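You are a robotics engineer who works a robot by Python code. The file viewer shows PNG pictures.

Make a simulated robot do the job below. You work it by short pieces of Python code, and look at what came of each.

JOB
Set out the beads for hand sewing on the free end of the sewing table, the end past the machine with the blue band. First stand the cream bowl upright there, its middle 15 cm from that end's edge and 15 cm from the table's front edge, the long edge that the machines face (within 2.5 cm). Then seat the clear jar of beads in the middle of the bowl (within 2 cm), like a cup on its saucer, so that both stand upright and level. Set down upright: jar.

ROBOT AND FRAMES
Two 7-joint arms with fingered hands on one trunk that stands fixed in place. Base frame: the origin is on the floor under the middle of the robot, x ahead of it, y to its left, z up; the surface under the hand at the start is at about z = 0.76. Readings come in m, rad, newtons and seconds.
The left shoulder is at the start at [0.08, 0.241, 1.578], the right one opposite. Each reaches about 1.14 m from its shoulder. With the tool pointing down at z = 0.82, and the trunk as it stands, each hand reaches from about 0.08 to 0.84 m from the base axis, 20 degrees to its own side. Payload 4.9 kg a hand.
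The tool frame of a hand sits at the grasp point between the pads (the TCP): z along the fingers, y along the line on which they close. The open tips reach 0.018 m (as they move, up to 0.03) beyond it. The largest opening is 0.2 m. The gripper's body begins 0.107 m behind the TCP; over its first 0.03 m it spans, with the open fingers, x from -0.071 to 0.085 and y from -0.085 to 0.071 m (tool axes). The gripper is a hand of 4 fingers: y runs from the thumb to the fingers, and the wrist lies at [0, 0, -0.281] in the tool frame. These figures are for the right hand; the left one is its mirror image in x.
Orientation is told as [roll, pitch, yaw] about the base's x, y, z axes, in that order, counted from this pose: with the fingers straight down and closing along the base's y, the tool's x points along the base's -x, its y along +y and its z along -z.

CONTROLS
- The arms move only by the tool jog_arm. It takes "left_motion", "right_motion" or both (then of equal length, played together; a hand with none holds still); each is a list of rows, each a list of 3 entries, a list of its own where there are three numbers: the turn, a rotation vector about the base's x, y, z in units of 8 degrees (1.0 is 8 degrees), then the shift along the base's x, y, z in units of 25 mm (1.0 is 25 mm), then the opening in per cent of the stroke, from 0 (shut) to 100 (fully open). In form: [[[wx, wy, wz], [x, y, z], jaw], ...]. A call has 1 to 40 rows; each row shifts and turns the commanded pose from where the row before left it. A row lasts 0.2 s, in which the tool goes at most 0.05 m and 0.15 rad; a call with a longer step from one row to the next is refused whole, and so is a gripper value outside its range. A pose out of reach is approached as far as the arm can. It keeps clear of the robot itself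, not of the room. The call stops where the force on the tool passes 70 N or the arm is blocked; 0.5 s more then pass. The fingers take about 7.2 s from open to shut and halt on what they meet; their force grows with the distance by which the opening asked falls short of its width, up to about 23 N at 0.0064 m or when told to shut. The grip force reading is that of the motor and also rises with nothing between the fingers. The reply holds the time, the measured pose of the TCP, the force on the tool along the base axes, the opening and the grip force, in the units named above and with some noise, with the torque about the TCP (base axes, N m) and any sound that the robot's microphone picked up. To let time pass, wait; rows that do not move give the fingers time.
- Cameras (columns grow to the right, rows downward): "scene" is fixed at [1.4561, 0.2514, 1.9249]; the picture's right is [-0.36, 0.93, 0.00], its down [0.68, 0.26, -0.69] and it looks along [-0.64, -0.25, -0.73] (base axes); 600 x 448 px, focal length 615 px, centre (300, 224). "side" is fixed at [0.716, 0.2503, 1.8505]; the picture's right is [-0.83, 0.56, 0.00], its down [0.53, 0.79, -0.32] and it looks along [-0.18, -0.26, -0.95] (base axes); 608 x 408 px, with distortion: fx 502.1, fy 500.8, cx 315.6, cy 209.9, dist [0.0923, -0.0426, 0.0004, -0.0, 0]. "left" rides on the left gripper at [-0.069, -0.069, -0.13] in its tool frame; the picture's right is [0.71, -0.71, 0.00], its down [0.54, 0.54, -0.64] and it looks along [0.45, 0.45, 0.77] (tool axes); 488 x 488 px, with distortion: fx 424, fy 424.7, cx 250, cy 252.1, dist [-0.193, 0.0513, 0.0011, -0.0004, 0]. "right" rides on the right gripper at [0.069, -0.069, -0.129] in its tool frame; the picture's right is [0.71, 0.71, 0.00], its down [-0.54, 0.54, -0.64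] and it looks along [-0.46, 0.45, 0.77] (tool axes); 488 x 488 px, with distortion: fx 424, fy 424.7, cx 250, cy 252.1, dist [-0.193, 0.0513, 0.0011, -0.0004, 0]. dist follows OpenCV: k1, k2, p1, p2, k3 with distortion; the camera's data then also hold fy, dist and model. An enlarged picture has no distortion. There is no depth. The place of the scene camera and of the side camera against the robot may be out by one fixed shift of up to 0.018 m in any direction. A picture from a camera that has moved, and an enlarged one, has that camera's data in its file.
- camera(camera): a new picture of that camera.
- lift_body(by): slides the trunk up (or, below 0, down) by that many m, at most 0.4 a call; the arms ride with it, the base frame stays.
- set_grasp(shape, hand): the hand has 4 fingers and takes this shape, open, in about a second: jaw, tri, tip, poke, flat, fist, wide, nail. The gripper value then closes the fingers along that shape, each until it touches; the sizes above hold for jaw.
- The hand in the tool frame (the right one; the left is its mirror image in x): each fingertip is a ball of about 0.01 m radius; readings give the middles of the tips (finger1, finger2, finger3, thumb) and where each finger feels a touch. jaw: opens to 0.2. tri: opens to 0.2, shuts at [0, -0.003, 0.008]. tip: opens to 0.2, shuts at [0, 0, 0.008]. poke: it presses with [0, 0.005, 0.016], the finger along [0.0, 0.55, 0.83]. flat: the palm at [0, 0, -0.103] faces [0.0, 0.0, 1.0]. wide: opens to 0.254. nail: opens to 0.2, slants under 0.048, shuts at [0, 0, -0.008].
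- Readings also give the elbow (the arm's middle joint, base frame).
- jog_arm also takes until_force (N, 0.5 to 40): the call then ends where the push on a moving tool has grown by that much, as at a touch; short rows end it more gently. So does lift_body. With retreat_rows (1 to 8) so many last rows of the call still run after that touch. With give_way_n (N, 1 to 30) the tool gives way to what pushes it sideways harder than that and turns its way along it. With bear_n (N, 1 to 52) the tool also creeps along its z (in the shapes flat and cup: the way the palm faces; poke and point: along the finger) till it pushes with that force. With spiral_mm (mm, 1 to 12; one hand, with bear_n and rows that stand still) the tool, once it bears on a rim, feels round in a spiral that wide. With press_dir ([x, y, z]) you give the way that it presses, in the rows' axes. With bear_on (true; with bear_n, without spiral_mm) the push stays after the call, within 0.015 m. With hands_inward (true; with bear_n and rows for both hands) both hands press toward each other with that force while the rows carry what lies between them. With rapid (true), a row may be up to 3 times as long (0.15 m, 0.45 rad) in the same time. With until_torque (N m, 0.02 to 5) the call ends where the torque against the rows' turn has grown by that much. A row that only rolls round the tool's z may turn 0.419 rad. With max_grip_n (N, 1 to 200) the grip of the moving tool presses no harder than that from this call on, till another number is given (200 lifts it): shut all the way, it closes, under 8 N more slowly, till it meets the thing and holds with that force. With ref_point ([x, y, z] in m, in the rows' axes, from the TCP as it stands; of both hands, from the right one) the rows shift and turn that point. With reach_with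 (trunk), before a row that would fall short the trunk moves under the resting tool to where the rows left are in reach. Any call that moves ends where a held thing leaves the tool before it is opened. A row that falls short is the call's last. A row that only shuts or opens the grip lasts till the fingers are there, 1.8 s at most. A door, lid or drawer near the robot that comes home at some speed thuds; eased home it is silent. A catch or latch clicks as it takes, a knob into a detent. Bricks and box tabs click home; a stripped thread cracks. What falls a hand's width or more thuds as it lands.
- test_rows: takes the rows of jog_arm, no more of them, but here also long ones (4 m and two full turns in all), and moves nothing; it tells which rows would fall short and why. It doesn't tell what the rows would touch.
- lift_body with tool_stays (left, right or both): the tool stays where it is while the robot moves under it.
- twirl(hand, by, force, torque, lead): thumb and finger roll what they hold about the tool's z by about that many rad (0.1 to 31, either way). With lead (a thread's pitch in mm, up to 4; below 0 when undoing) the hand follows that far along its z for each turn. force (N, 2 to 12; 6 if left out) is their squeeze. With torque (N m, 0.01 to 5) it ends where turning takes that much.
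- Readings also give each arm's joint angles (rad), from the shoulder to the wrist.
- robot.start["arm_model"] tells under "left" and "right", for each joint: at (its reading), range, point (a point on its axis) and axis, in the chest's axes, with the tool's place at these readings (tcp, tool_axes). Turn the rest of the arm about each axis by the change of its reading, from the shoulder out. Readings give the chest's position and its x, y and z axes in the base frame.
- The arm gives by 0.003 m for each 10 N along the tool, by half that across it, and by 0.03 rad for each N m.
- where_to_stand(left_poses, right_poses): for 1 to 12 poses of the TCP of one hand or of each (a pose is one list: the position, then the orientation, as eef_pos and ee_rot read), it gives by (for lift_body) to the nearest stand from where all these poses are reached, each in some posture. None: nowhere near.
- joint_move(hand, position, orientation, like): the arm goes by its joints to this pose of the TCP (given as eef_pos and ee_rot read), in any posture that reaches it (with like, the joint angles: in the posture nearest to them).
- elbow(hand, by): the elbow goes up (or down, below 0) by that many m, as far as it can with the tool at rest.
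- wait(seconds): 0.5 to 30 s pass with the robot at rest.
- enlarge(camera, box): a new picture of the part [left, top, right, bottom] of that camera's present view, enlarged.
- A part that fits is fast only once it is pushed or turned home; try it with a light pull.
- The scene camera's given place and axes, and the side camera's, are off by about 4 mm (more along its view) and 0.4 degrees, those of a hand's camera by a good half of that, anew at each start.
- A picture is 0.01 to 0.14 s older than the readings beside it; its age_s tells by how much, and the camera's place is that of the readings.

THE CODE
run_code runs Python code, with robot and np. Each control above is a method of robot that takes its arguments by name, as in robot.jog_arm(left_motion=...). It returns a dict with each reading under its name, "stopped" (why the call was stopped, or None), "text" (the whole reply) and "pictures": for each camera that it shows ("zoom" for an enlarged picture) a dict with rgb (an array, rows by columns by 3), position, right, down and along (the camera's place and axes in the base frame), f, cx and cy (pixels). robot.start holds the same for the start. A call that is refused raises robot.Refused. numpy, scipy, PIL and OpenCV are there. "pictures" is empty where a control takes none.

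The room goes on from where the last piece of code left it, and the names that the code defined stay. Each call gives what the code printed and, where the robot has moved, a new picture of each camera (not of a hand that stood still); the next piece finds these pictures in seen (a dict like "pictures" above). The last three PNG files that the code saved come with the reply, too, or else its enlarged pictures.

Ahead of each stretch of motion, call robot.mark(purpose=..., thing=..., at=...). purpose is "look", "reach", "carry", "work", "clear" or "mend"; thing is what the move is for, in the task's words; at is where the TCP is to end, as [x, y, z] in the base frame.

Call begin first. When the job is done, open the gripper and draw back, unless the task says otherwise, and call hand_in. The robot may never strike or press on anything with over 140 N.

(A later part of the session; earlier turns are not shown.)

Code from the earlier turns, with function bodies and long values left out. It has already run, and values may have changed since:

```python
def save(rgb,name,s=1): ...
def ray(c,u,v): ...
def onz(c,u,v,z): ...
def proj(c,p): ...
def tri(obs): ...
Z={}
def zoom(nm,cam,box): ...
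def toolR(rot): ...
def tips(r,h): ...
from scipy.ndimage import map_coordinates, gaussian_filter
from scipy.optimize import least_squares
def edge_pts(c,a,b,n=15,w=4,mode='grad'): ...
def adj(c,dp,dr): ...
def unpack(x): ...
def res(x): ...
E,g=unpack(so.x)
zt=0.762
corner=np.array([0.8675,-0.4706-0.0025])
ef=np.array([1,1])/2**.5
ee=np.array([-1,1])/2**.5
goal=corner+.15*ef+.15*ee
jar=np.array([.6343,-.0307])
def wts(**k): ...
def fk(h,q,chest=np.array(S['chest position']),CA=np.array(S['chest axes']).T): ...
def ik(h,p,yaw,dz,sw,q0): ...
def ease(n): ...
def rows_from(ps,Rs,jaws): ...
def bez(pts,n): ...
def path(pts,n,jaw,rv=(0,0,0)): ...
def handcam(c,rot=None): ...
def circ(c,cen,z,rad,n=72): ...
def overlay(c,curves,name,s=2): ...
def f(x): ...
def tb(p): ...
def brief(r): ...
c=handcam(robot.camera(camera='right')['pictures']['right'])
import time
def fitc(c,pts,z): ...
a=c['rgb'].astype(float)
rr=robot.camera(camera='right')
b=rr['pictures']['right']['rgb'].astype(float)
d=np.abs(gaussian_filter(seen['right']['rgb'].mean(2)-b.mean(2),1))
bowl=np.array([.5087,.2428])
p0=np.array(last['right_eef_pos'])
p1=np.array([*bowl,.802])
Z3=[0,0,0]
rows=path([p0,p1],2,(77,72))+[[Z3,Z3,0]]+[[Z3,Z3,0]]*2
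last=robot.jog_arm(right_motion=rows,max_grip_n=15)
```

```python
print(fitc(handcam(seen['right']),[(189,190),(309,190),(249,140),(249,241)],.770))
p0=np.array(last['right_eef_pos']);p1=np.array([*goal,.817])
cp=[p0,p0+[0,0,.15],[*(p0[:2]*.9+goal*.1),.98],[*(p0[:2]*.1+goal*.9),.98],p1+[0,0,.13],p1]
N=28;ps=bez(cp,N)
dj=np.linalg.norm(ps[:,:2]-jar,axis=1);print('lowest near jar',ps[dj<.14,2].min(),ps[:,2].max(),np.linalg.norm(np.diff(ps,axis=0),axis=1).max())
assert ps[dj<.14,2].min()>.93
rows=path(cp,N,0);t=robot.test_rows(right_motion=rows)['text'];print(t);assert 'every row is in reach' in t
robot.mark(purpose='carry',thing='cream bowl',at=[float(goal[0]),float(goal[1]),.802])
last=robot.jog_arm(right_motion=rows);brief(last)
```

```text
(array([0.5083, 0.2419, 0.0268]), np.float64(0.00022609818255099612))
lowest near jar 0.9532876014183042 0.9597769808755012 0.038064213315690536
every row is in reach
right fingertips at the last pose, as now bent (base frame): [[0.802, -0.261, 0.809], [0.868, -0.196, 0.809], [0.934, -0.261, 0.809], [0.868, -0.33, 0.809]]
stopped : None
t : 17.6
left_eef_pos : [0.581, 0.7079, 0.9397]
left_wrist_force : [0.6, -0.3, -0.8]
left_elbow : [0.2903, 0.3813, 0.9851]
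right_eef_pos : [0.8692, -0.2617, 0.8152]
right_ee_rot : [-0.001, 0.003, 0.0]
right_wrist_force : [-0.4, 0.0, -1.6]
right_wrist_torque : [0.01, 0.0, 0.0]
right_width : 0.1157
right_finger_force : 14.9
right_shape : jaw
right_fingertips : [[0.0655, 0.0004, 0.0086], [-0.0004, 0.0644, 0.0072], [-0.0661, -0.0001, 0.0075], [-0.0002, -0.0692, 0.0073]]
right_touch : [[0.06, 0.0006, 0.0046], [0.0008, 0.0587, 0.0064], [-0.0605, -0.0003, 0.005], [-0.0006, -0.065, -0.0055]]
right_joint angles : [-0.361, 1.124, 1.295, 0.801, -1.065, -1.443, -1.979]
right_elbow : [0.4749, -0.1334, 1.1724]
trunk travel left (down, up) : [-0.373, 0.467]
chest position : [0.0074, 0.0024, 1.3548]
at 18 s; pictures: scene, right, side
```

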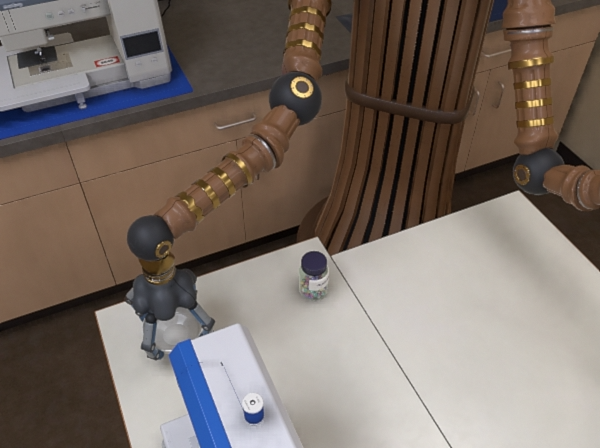

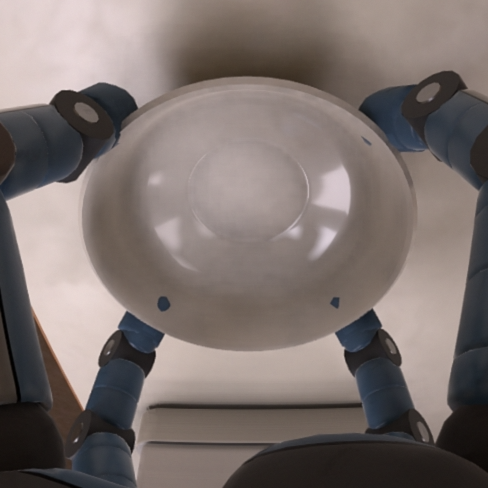

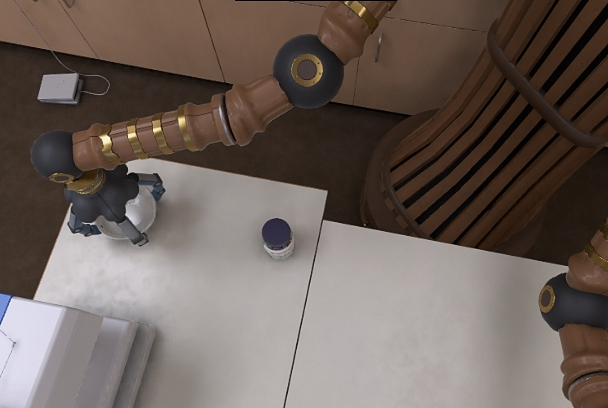

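```python
c=handcam(seen['right'])
print('front edge seen from hand',tb(onz(c,35,318,zt)),tb(onz(c,82,410,zt)))
b,_=fitc(c,[(189,190),(309,190),(249,140),(249,241)],.770+.0133);print(b,tb(np.r_[b[:2],0]))
d=goal-b[:2]
rows=[[Z3,[float(d[0]/.025),float(d[1]/.025),-.2],0]]+[[Z3,[0,0,-.16],0]]+[[Z3,[0,0,-.08],0]]*6
robot.mark(purpose='carry',thing='cream bowl',at=[float(goal[0]),float(goal[1]),.802])
last=robot.jog_arm(right_motion=rows,until_force=3);brief(last)
```

```text
front edge seen from hand [ 0.2634 -0.001   0.762 ] [ 0.3877 -0.0017  0.762 ]
[ 0.8699 -0.2606  0.0271] [0.152  0.1486 0.    ]
stopped : stopped in row 8 (right hand): the force on the tool changed by as much as was asked; the commanded pose now lies on the row's line, as far along as the tool got
t : 19.8
left_eef_pos : [0.5811, 0.7079, 0.9397]
left_wrist_force : [0.4, 0.9, 0.0]
left_elbow : [0.2903, 0.3813, 0.9851]
right_eef_pos : [0.865, -0.2624, 0.7991]
right_ee_rot : [-0.001, 0.001, 0.0]
right_wrist_force : [-0.2, 0.8, -1.8]
right_wrist_torque : [-0.03, -0.02, 0.01]
right_width : 0.1157
right_finger_force : 14.7
right_shape : jaw
right_fingertips : [[0.0668, 0.0003, 0.0089], [-0.0004, 0.0644, 0.0072], [-0.0663, 0.0014, 0.0077], [-0.0002, -0.0692, 0.0073]]
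right_touch : [[0.0606, 0.0011, 0.0051], [0.0015, 0.0588, 0.0066], [-0.0599, -0.0004, 0.005], [-0.0008, -0.0646, -0.0052]]
right_joint angles : [-0.354, 1.107, 1.292, 0.785, -1.049, -1.424, -1.972]
right_elbow : [0.4713, -0.1391, 1.161]
trunk travel left (down, up) : [-0.373, 0.467]
chest position : [0.0074, 0.0024, 1.3548]
stopped in row 8 (right hand) : the force on the tool changed by as much as was asked; the commanded pose now lies on the row's line, as far along as the tool got
at 20 s; pictures: scene, right, side
```

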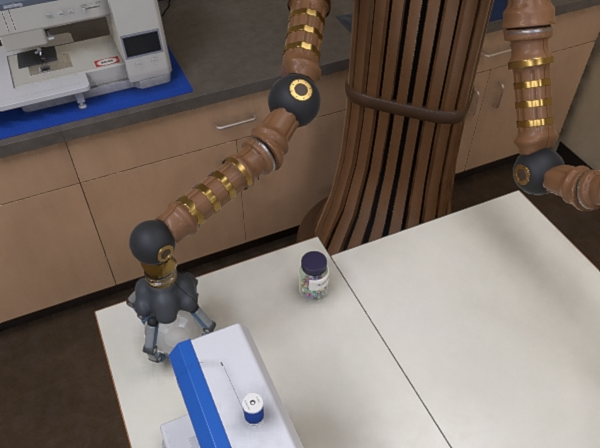

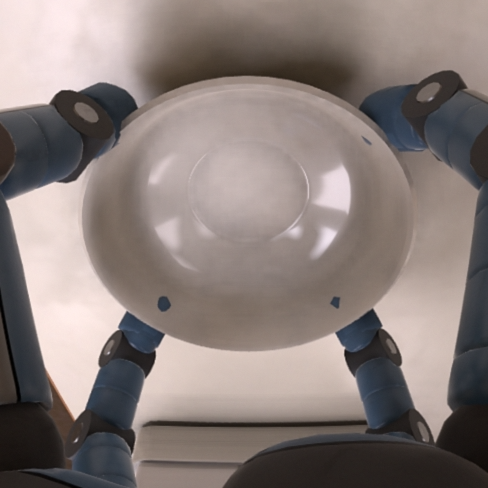

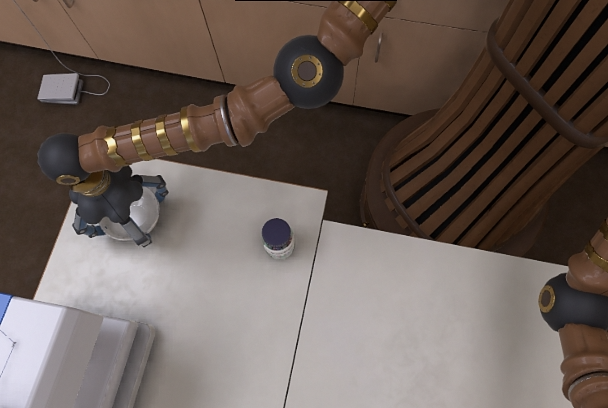

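```python
p0=np.array(last['right_eef_pos'])
robot.mark(purpose='clear',thing='cream bowl',at=[float(p0[0]),float(p0[1]),.798])
last=robot.jog_arm(right_motion=[[Z3,[0,0,-.04],60],[Z3,Z3,77]]);brief(last)
assert last['right_width']>.148 and not any(t is not None for t in last.get('right_touch',[None]))
c=handcam(robot.camera(camera='right')['pictures']['right']);Crel=c
overlay(c,[(circ(c,goal,.804,.0645),'red'),(circ(c,goal,.767,.027),'red')],'o.png')
p0=np.array(last['right_eef_pos']);p1=np.array([*jar,.905])
cp=[p0,p0+[0,0,.09],[*(p0[:2]*.9+jar*.1),.93],[*(p0[:2]*.15+jar*.85),.93],p1]
N=14;ps=bez(cp,N);print(np.c_[np.linalg.norm(ps[:,:2]-p0[:2],axis=1),ps[:,2]])
jw=np.r_[77,77,77,77,np.linspace(77,54,N-3)]
rows=rows_from(ps,[np.eye(3)]*(N+1),jw);t=robot.test_rows(right_motion=rows)['text'];print(t);assert 'every row is in reach' in t
robot.mark(purpose='reach',thing='clear jar of beads',at=[float(jar[0]),float(jar[1]),.826])
last=robot.jog_arm(right_motion=rows);brief(last)
```

```text
stopped : None
t : 21.5
left_eef_pos : [0.581, 0.7079, 0.9398]
left_wrist_force : [-0.1, 0.2, 0.9]
left_elbow : [0.2903, 0.3813, 0.9851]
right_eef_pos : [0.865, -0.2615, 0.7995]
right_ee_rot : [-0.001, 0.001, 0.0]
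right_wrist_force : [0.2, -0.4, 0.1]
right_wrist_torque : [0.0, -0.01, 0.0]
right_width : 0.1536
right_finger_force : 0.0
right_shape : jaw
right_fingertips : [[0.0875, 0.0004, 0.0074], [0.0, 0.0862, 0.0079], [-0.0874, 0.0001, 0.0081], [0.0001, -0.0863, 0.0086]]
right_joint angles : [-0.354, 1.105, 1.292, 0.782, -1.049, -1.422, -1.97]
right_elbow : [0.4713, -0.1391, 1.161]
trunk travel left (down, up) : [-0.373, 0.467]
chest position : [0.0071, 0.0025, 1.3548]
[[0.     0.7995]
 [0.0003 0.8126]
 [0.0025 0.8318]
 [0.0103 0.8556]
 [0.0289 0.8791]
 [0.058  0.8967]
 [0.0931 0.9081]
 [0.1309 0.9151]
 [0.1691 0.9187]
 [0.206  0.9199]
 [0.2402 0.9192]
 [0.2703 0.917 ]
 [0.2952 0.9137]
 [0.3141 0.9095]
 [0.3263 0.905 ]]
every row is in reach
right fingertips at the last pose, as now bent (base frame): [[0.548, -0.031, 0.897], [0.635, 0.055, 0.897], [0.722, -0.031, 0.897], [0.635, -0.117, 0.897]]
stopped : None
t : 24.7
left_eef_pos : [0.581, 0.7079, 0.9397]
left_wrist_force : [-0.2, 0.7, -0.2]
left_elbow : [0.2903, 0.3813, 0.9851]
right_eef_pos : [0.6347, -0.0295, 0.9052]
right_ee_rot : [-0.001, -0.001, 0.0]
right_wrist_force : [0.2, 0.6, 0.3]
right_wrist_torque : [0.03, 0.0, -0.02]
right_width : 0.1074
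right_finger_force : 0.1
right_shape : jaw
right_fingertips : [[0.0641, 0.0007, 0.0077], [-0.0003, 0.0647, 0.0084], [-0.0641, -0.0008, 0.0086], [0.0001, -0.0637, 0.0078]]
right_joint angles : [-1.234, 1.009, 1.438, 1.763, -1.03, -1.782, -2.002]
right_elbow : [0.2439, 0.1023, 1.1227]
trunk travel left (down, up) : [-0.373, 0.467]
chest position : [0.0056, 0.0045, 1.3551]
at 25 s; pictures: scene, right, side, o.png
```

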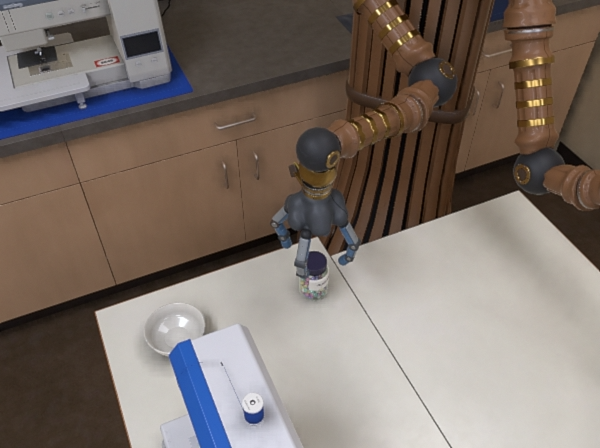

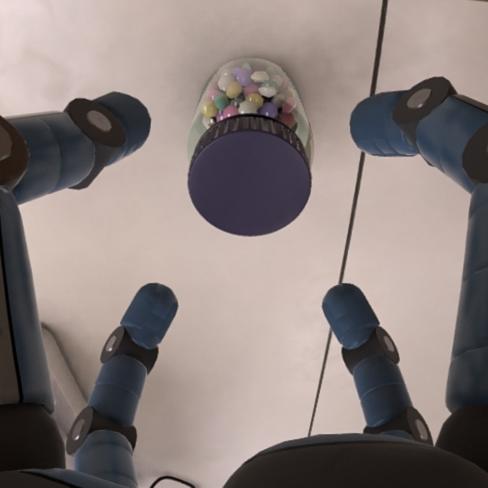

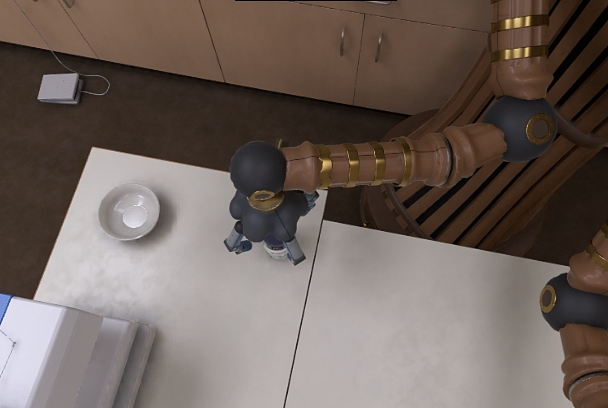

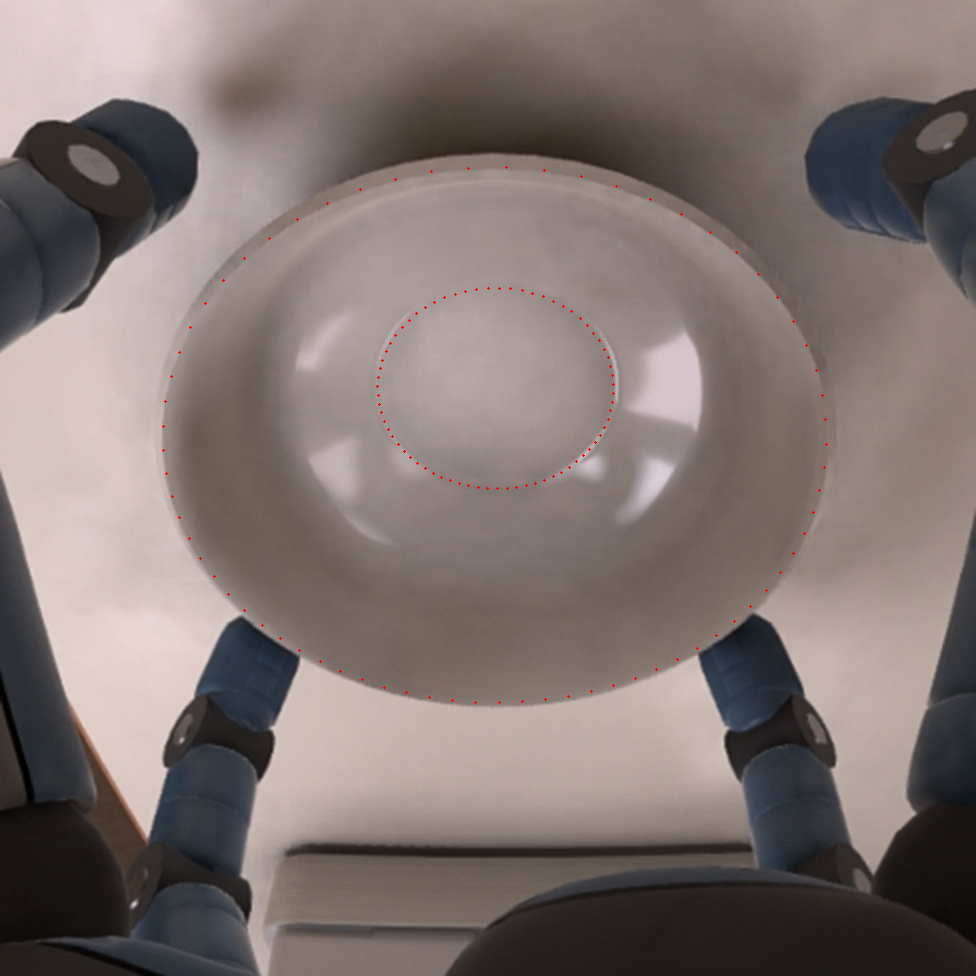

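```python
c=handcam(seen['right'])
print('cap',fitc(c,[(188,181),(311,181),(249,236),(249,131)],.868))
overlay(c,[(circ(c,jar,.868,.0285),'red'),(circ(c,jar,.83,.034),'yellow'),(circ(c,jar,.764,.033),'blue')],'o.png')
z=adj(Z['sj'],*E['scene'])
overlay(z,[(circ(z,jar,.868,.0285),'red'),(circ(z,jar,.83,.034),'yellow'),(circ(z,jar,.765,.034),'blue')],'o2.png')
z=adj(zoom('db3','side',[50,135,220,250]),*E['side'])
ln=lambda a,b:np.linspace(np.r_[a,zt],np.r_[b,zt],40)
overlay(z,[(circ(z,goal,.805,.0648),'red'),(circ(z,goal,.768,.027),'red'),(proj(z,ln(corner,corner+.3*ef)),'yellow'),(proj(z,ln(corner,corner+.3*ee)),'yellow')],'o3.png')
```

```text
cap (array([ 0.635 , -0.0296,  0.0284]), np.float64(0.00019397729365270427))
at 25 s; pictures: o.png, o2.png, o3.png
```

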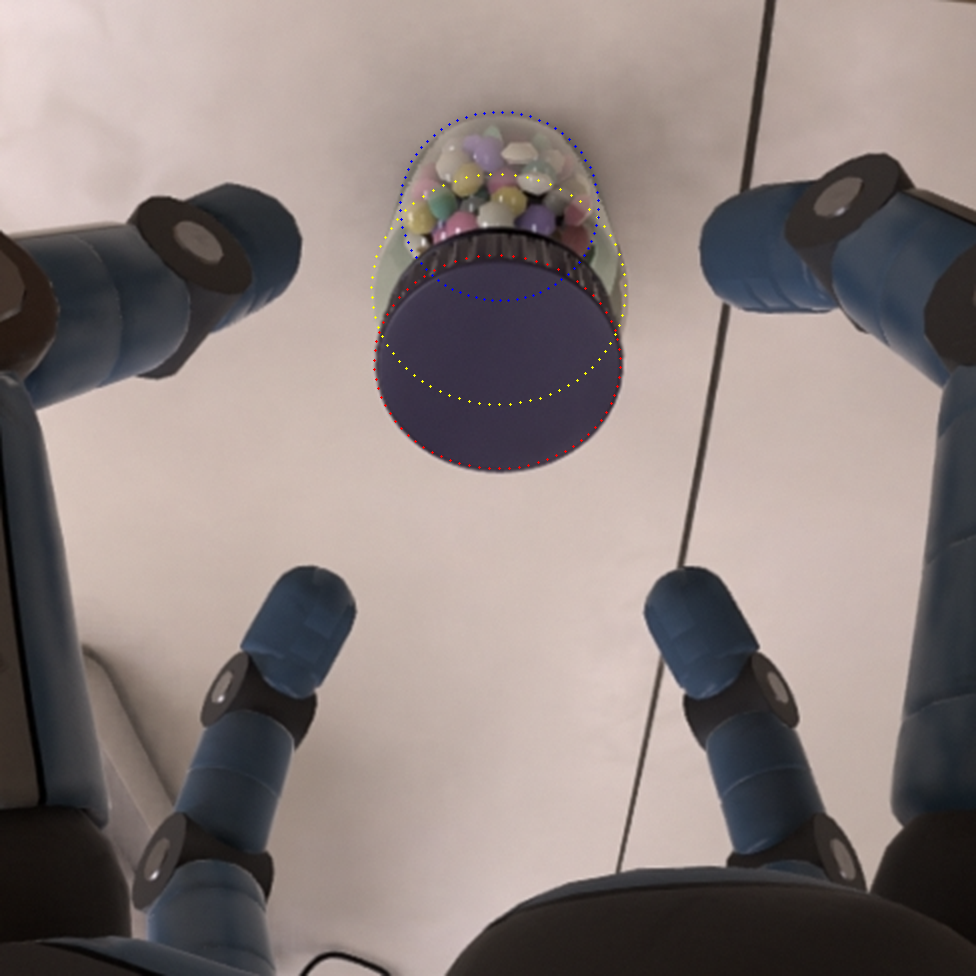

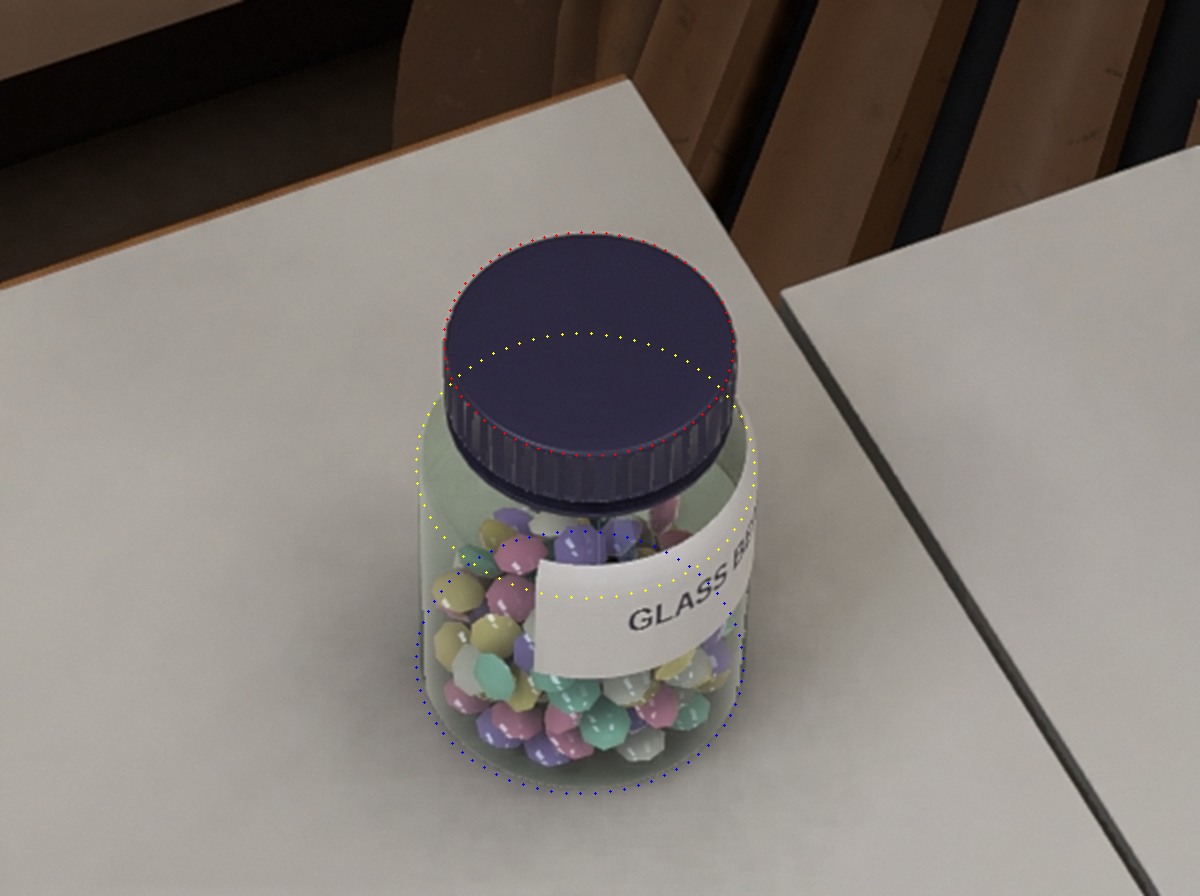

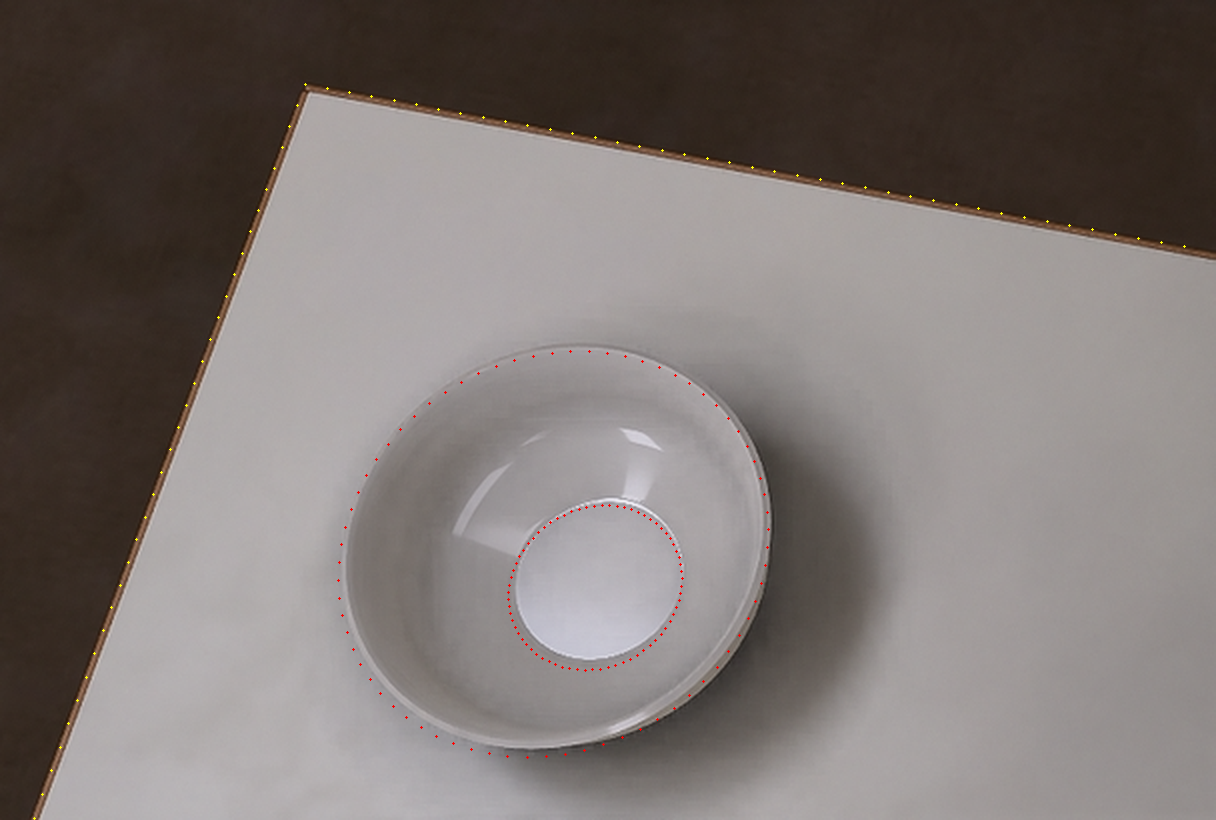

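```python
jar=np.array([.6348,-.0298])
p0=np.array(last['right_eef_pos']);p1=np.array([*jar,.830])
robot.mark(purpose='reach',thing='clear jar of beads',at=[float(a) for a in p1])
last=robot.jog_arm(right_motion=path([p0,p1],5,(54,46)));brief(last)
c=handcam(robot.camera(camera='right')['pictures']['right'])
overlay(c,[(circ(c,jar,.868,.0285),'red'),(circ(c,jar,.764,.033),'blue')],'o.png')
```

```text
stopped : None
t : 26.1
left_eef_pos : [0.5809, 0.7079, 0.9398]
left_wrist_force : [-0.7, -0.2, 0.1]
left_elbow : [0.2903, 0.3813, 0.9851]
right_eef_pos : [0.6345, -0.0312, 0.8282]
right_ee_rot : [-0.001, 0.003, 0.0]
right_wrist_force : [0.1, -0.6, 0.3]
right_wrist_torque : [-0.01, -0.02, 0.0]
right_width : 0.0914
right_finger_force : 0.0
right_shape : jaw
right_fingertips : [[0.0558, -0.0003, 0.0083], [-0.0007, 0.0548, 0.0078], [-0.0562, 0.0003, 0.0077], [-0.0003, -0.0562, 0.0086]]
right_joint angles : [-1.244, 0.939, 1.518, 1.677, -0.944, -1.676, -1.951]
right_elbow : [0.2363, 0.0878, 1.0923]
trunk travel left (down, up) : [-0.373, 0.467]
chest position : [0.0056, 0.0043, 1.3549]
at 26 s; pictures: scene, right, side, o.png
```

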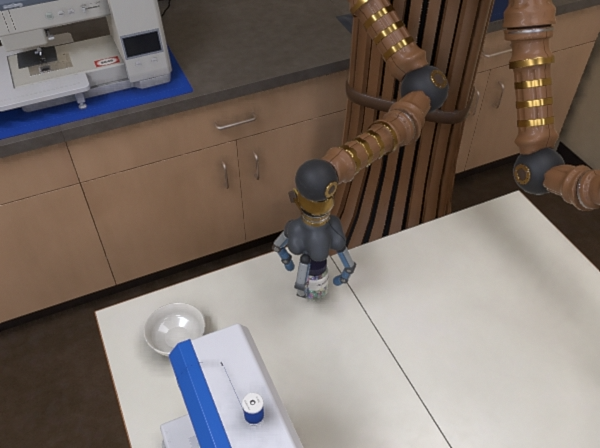

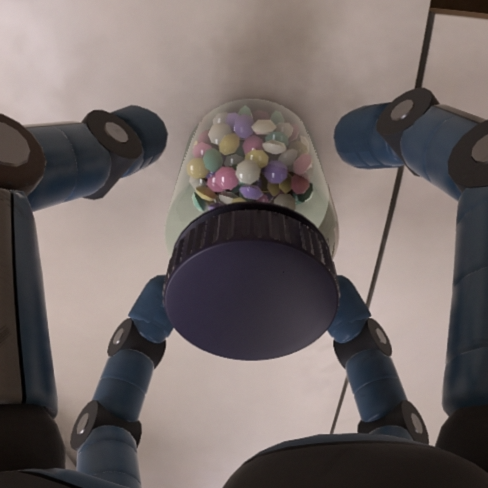

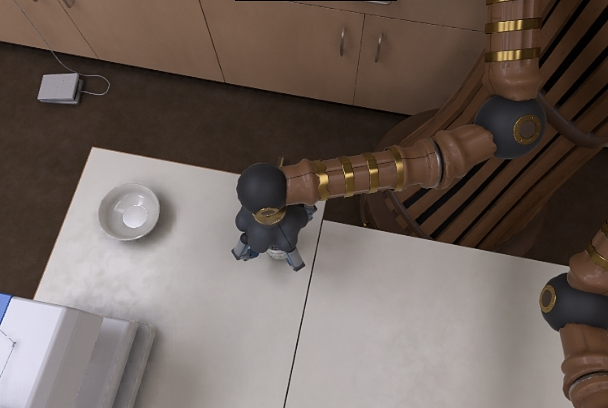

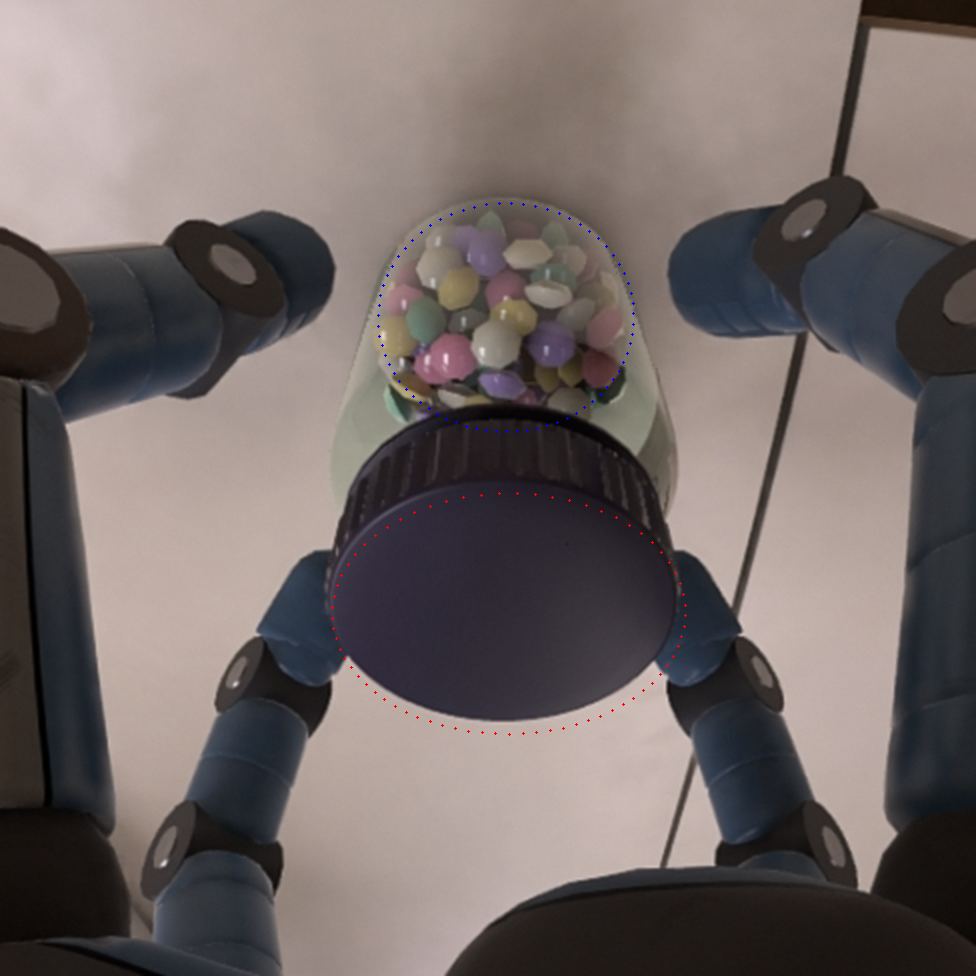

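```python
last=robot.jog_arm(right_motion=[[Z3,Z3,0]]*2,max_grip_n=18);brief(last)
Cg=handcam(robot.camera(camera='right')['pictures']['right']);Rg=last
overlay(Cg,[(circ(Cg,jar,.866,.0288),'red'),(circ(Cg,jar,.762,.033),'blue')],'o.png')
```

```text
stopped : None
t : 28.1
left_eef_pos : [0.581, 0.7079, 0.9397]
left_wrist_force : [1.0, -0.8, 0.4]
left_mean force : [-0.27, -0.12, 0.08]
left_elbow : [0.2903, 0.3813, 0.9851]
right_eef_pos : [0.6346, -0.0307, 0.828]
right_ee_rot : [-0.001, 0.001, 0.0]
right_wrist_force : [-0.2, 0.1, 0.5]
right_mean force : [-0.12, -0.18, -0.16]
right_wrist_torque : [0.02, -0.02, 0.01]
right_width : 0.0598
right_finger_force : 18.1
right_shape : jaw
right_fingertips : [[0.0395, 0.0011, 0.0081], [-0.001, 0.0413, 0.0079], [-0.0399, -0.0007, 0.0073], [0.0008, -0.0382, 0.0081]]
right_touch : [[0.0337, 0.0012, 0.0076], [-0.0012, 0.0335, 0.0077], [-0.032, 0.0002, 0.0069], [0.0003, -0.0316, 0.0086]]
right_joint angles : [-1.244, 0.939, 1.518, 1.677, -0.944, -1.676, -1.951]
right_elbow : [0.2363, 0.0878, 1.0923]
trunk travel left (down, up) : [-0.373, 0.467]
chest position : [0.0059, 0.0043, 1.3549]
at 28 s; pictures: scene, right, side, o.png
```

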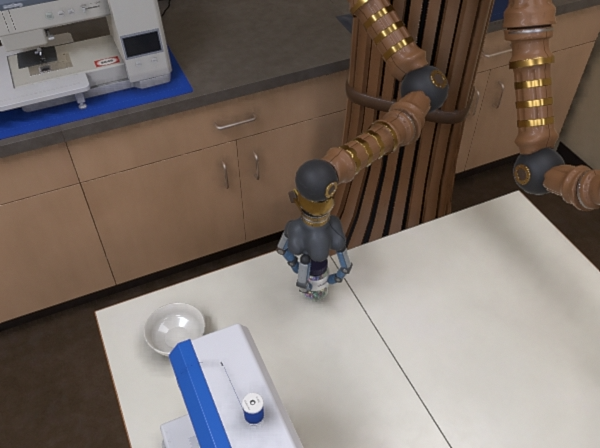

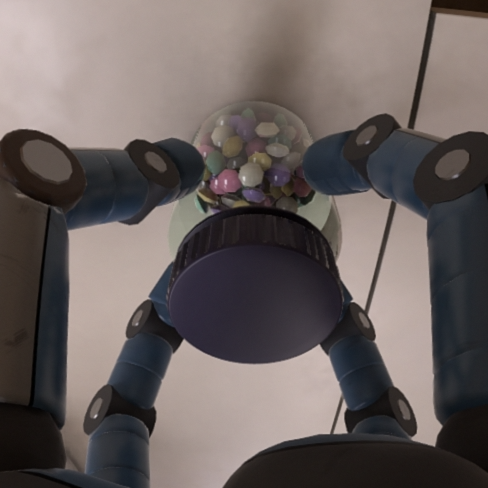

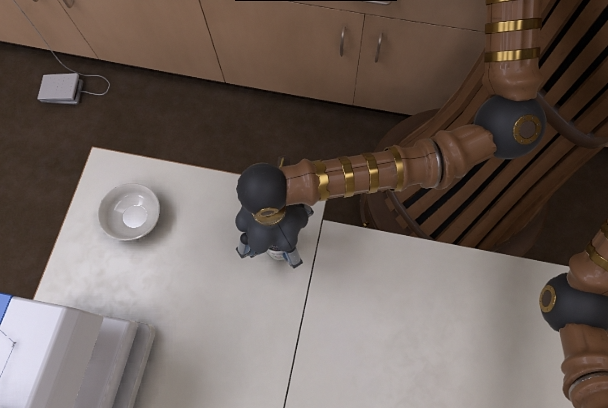

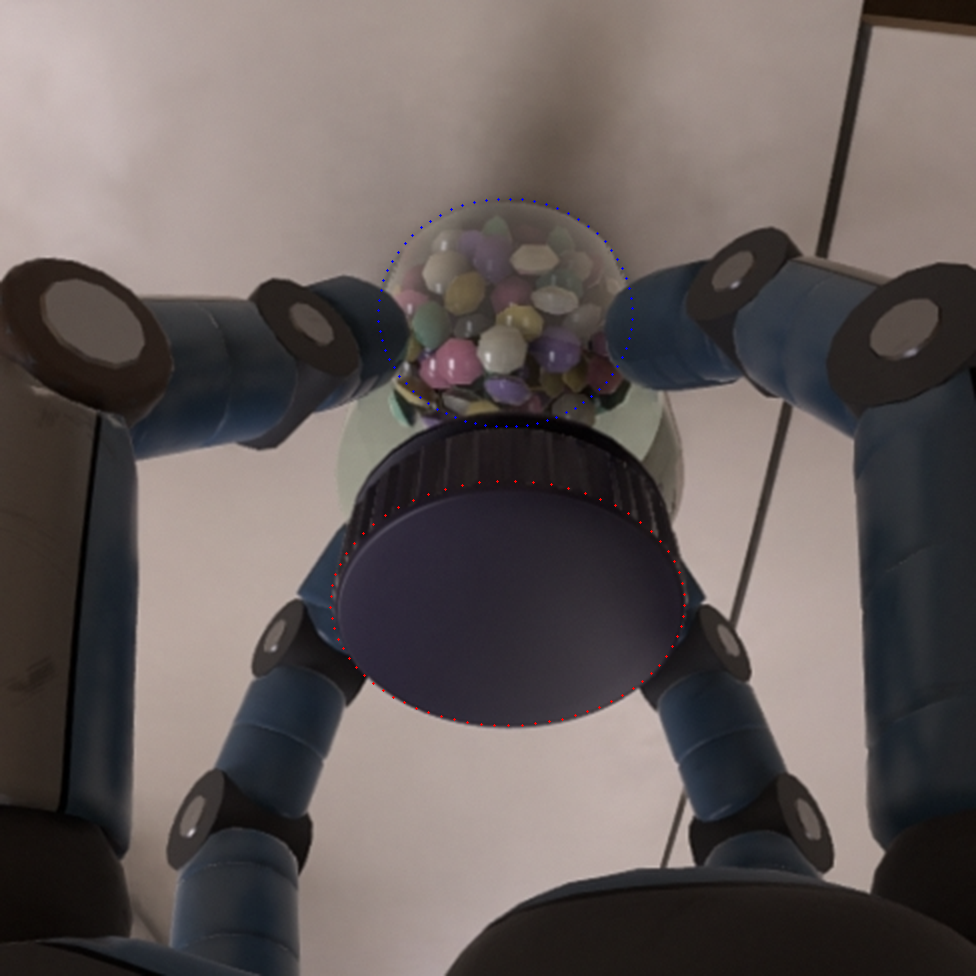

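```python
B=np.array([.866,-.2615])
p0=np.array(last['right_eef_pos']);p1=np.array([B[0],B[1]-.001,.865])
cp=[p0,p0+[0,0,.08],[*(p0[:2]*.7+B*.3),.925],[*(p0[:2]*.1+B*.9),.93],p1+[0,0,.055],p1]
N=17;ps=bez(cp,N);db=np.linalg.norm(ps[:,:2]-B,axis=1);print(np.c_[db,ps[:,2]])
assert ps[(db<.11)&(db>.02),2].min()>.89
rows=path(cp,N,0);t=robot.test_rows(right_motion=rows)['text'];print(t);assert 'every row is in reach' in t
robot.mark(purpose='carry',thing='clear jar of beads',at=[float(B[0]),float(B[1]),.835])
last=robot.jog_arm(right_motion=rows);brief(last)
c=handcam(robot.camera(camera='right')['pictures']['right'])
p=np.array(last['right_eef_pos']);J=p[:2]+[0,.001]
overlay(c,[(circ(c,J,p[2]+.038,.0288),'yellow'),(circ(c,J,p[2]-.066,.033),'blue'),(circ(c,B,.806,.0648),'red')],'o.png')
```

```text
[[0.3268 0.828 ]
 [0.3261 0.8383]
 [0.3223 0.8524]
 [0.3125 0.8683]
 [0.2954 0.8828]
 [0.2726 0.8945]
 [0.2457 0.9035]
 [0.2161 0.9101]
 [0.1849 0.9147]
 [0.1532 0.9176]
 [0.1217 0.9189]
 [0.0914 0.9184]
 [0.0631 0.916 ]
 [0.0379 0.9111]
 [0.0172 0.9025]
 [0.0043 0.8892]
 [0.0007 0.8753]
 [0.001  0.865 ]]
every row is in reach
right fingertips at the last pose, as now bent (base frame): [[0.826, -0.262, 0.858], [0.867, -0.222, 0.858], [0.905, -0.263, 0.859], [0.866, -0.301, 0.858]]
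stopped : None
t : 32.0
left_eef_pos : [0.5811, 0.7079, 0.9397]
left_wrist_force : [0.0, -0.3, 0.2]
left_elbow : [0.2903, 0.3813, 0.9851]
right_eef_pos : [0.8661, -0.2631, 0.8654]
right_ee_rot : [-0.001, 0.003, 0.0]
right_wrist_force : [0.7, 1.0, -2.9]
right_wrist_torque : [0.0, 0.0, 0.01]
right_width : 0.06
right_finger_force : 18.6
right_shape : jaw
right_fingertips : [[0.0412, 0.0003, 0.0081], [0.0004, 0.0411, 0.0078], [-0.0383, 0.0001, 0.0068], [0.0008, -0.0382, 0.0081]]
right_touch : [[0.0336, 0.0, 0.008], [0.0008, 0.0336, 0.008], [-0.0325, 0.0004, 0.0068], [-0.0002, -0.0317, 0.0076]]
right_joint angles : [-0.403, 1.147, 1.257, 0.92, -1.049, -1.543, -2.026]
right_elbow : [0.4766, -0.1146, 1.1796]
trunk travel left (down, up) : [-0.373, 0.467]
chest position : [0.0078, 0.0026, 1.3553]
at 32 s; pictures: scene, right, side, o.png
```

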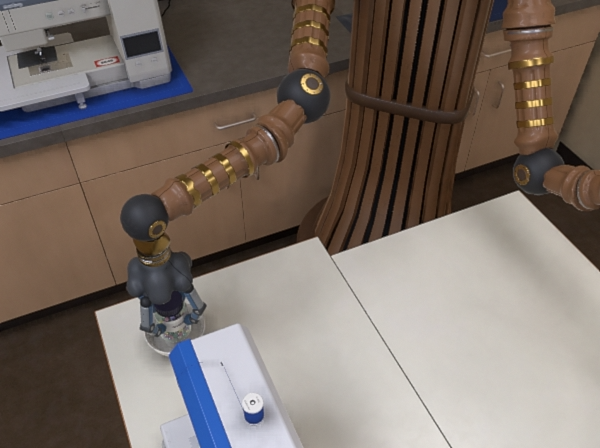

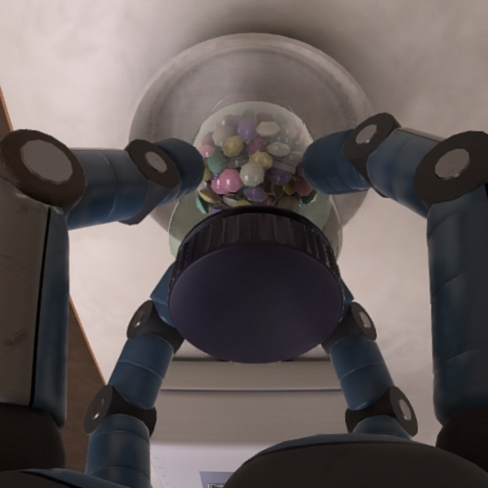

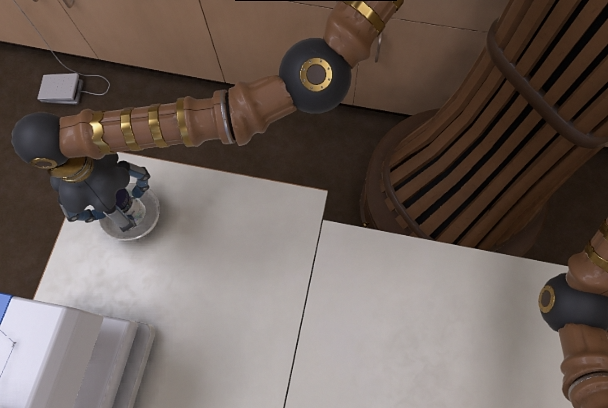

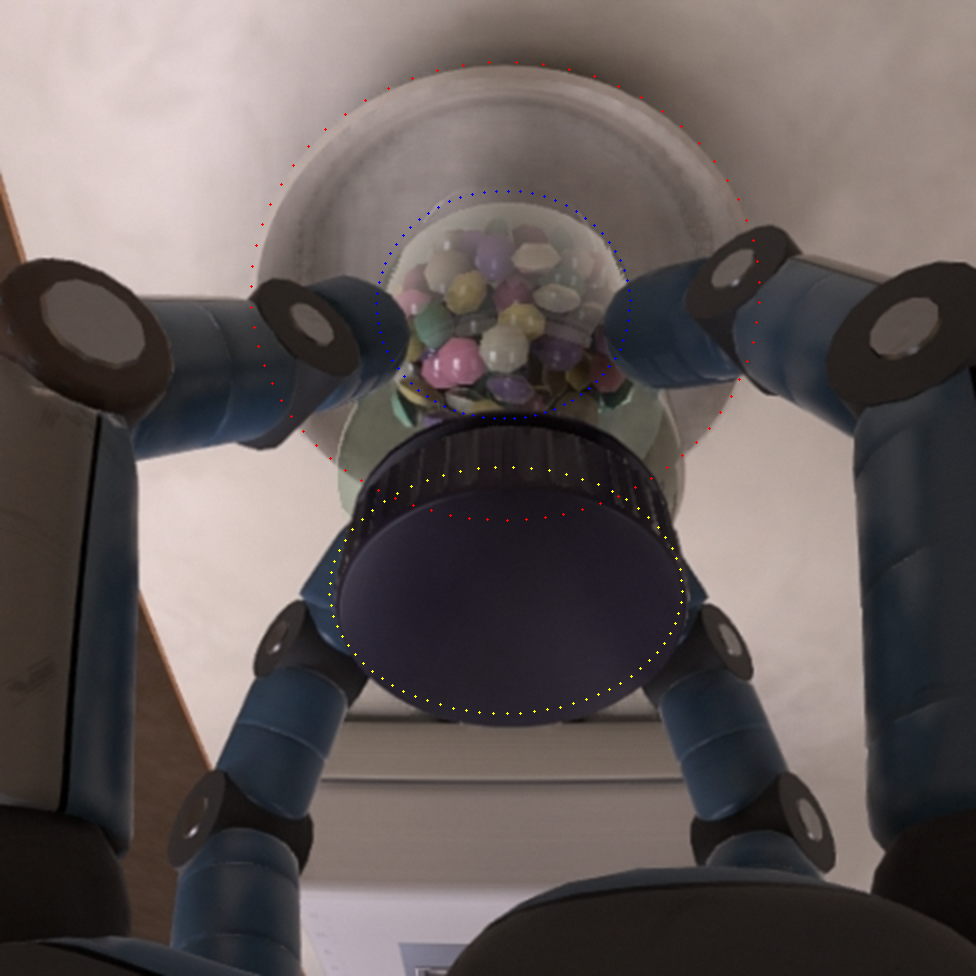

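```python
rows=[[Z3,[-.01,-.01,-.2],0]]*2+[[Z3,[0,0,-.2],0]]*2+[[Z3,[0,0,-.16],0]]+[[Z3,[0,0,-.08],0]]*9
robot.mark(purpose='carry',thing='clear jar of beads',at=[float(B[0]),float(B[1]),.835])
last=robot.jog_arm(right_motion=rows,until_force=4);brief(last)
z=zoom('s4','scene',[125,280,235,362]);z=zoom('d4','side',[70,170,180,250])
```

```text
stopped : stopped in row 11 (right hand): the force on the tool changed by as much as was asked; the commanded pose now lies on the row's line, as far along as the tool got
t : 34.7
left_eef_pos : [0.5812, 0.7078, 0.9397]
left_wrist_force : [-0.4, 0.0, -0.3]
left_elbow : [0.2903, 0.3813, 0.9851]
right_eef_pos : [0.8661, -0.2634, 0.8342]
right_ee_rot : [-0.001, 0.001, 0.0]
right_wrist_force : [0.0, -0.1, -2.2]
right_wrist_torque : [-0.01, 0.0, -0.01]
right_width : 0.06
right_finger_force : 17.5
right_shape : jaw
right_fingertips : [[0.0412, 0.0003, 0.0081], [0.0004, 0.0411, 0.0078], [-0.0383, 0.0001, 0.0068], [0.0008, -0.0382, 0.0081]]
right_touch : [[0.0346, 0.0006, 0.0081], [0.0003, 0.0343, 0.0084], [-0.0323, -0.0002, 0.0074], [-0.0003, -0.0322, 0.008]]
right_joint angles : [-0.384, 1.129, 1.278, 0.864, -1.051, -1.489, -2.005]
right_elbow : [0.476, -0.1224, 1.1764]
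trunk travel left (down, up) : [-0.372, 0.468]
chest position : [0.0077, 0.0026, 1.3552]
stopped in row 11 (right hand) : the force on the tool changed by as much as was asked; the commanded pose now lies on the row's line, as far along as the tool got
at 35 s; pictures: scene, right, side, 099_zoom.png, 100_zoom.png
```

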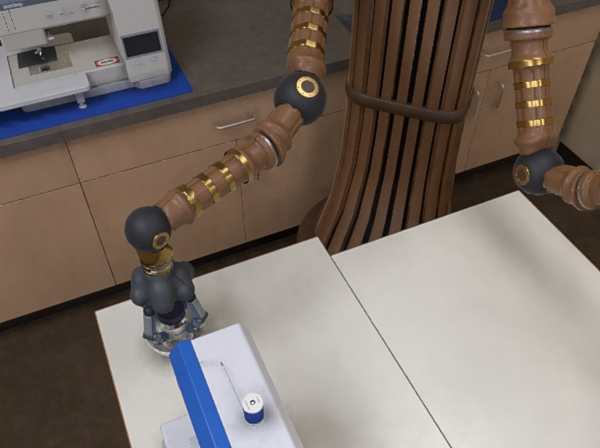

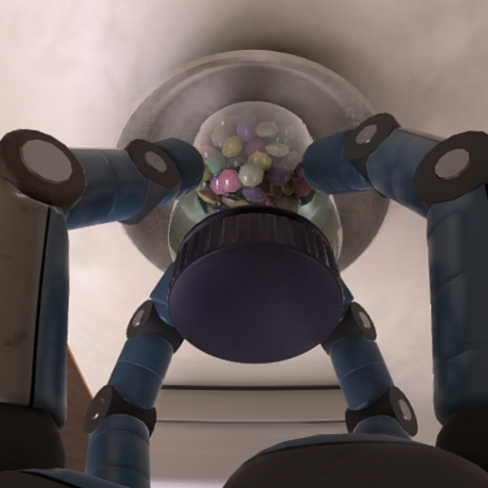

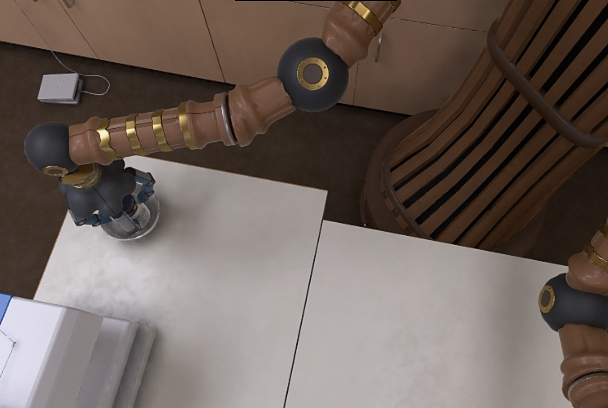

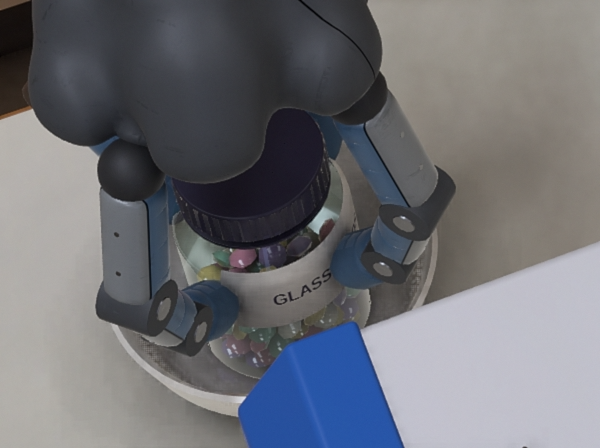

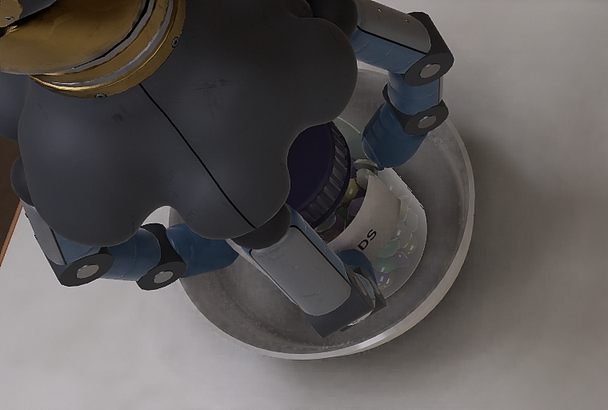

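```python
p1=np.array([.79,-.28,1.0])
robot.mark(purpose='clear',thing='clear jar of beads',at=[float(a) for a in p1])
last=robot.jog_arm(right_motion=[[Z3,[0,0,-.04],31],[Z3,Z3,50]]);brief(last)
assert last['right_width']>.094 and not any(t is not None for t in last.get('right_touch',[None]))
save(robot.camera(camera='right')['pictures']['right']['rgb'],'rel.png')
p0=np.array(last['right_eef_pos'])
cp=[p0,p0+[0,0,.08],p0+[0,0,.14],p1];N=9;ps=bez(cp,N);print(ps-p0)
rows=path(cp,N,(50,72));t=robot.test_rows(right_motion=rows)['text'];assert 'every row is in reach' in t
last=robot.jog_arm(right_motion=rows);brief(last)
```

```text
stopped : None
t : 36.3
left_eef_pos : [0.581, 0.7079, 0.9398]
left_wrist_force : [-0.5, 0.1, 0.8]
left_elbow : [0.2903, 0.3813, 0.9851]
right_eef_pos : [0.8667, -0.265, 0.8335]
right_ee_rot : [-0.001, 0.001, 0.0]
right_wrist_force : [0.6, 0.3, 0.2]
right_wrist_torque : [0.0, 0.04, -0.02]
right_width : 0.0993
right_finger_force : 0.0
right_shape : jaw
right_fingertips : [[0.0601, 0.0005, 0.0085], [-0.0001, 0.0593, 0.0085], [-0.0602, -0.0004, 0.0085], [-0.0001, -0.0601, 0.0081]]
right_joint angles : [-0.382, 1.127, 1.278, 0.86, -1.049, -1.487, -2.005]
right_elbow : [0.4722, -0.1232, 1.1739]
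trunk travel left (down, up) : [-0.372, 0.468]
chest position : [0.0074, 0.0027, 1.3552]
[[ 0.      0.      0.    ]
 [-0.     -0.      0.0118]
 [-0.0002 -0.      0.0309]
 [-0.0012 -0.0002  0.0561]
 [-0.0048 -0.0009  0.085 ]
 [-0.0138 -0.0027  0.114 ]
 [-0.0299 -0.0058  0.138 ]
 [-0.0492 -0.0096  0.1537]
 [-0.0659 -0.0129  0.1623]
 [-0.0767 -0.015   0.1665]]
stopped : None
t : 38.6
left_eef_pos : [0.5809, 0.7079, 0.9397]
left_wrist_force : [-0.2, 0.5, 0.3]
left_elbow : [0.2903, 0.3813, 0.9851]
right_eef_pos : [0.7882, -0.2768, 1.0014]
right_ee_rot : [-0.001, -0.001, 0.0]
right_wrist_force : [-1.3, 0.5, 0.3]
right_wrist_torque : [0.01, 0.03, 0.02]
right_width : 0.1417
right_finger_force : 0.1
right_shape : jaw
right_fingertips : [[0.0809, 0.0001, 0.008], [0.0, 0.0803, 0.0082], [-0.0808, -0.0001, 0.0085], [-0.0001, -0.0827, 0.0085]]
right_joint angles : [-0.578, 1.18, 1.223, 1.419, -1.114, -1.824, -2.281]
right_elbow : [0.4506, -0.0458, 1.2005]
trunk travel left (down, up) : [-0.372, 0.468]
chest position : [0.0065, 0.0031, 1.3551]
at 39 s; pictures: scene, right, side, rel.png
```

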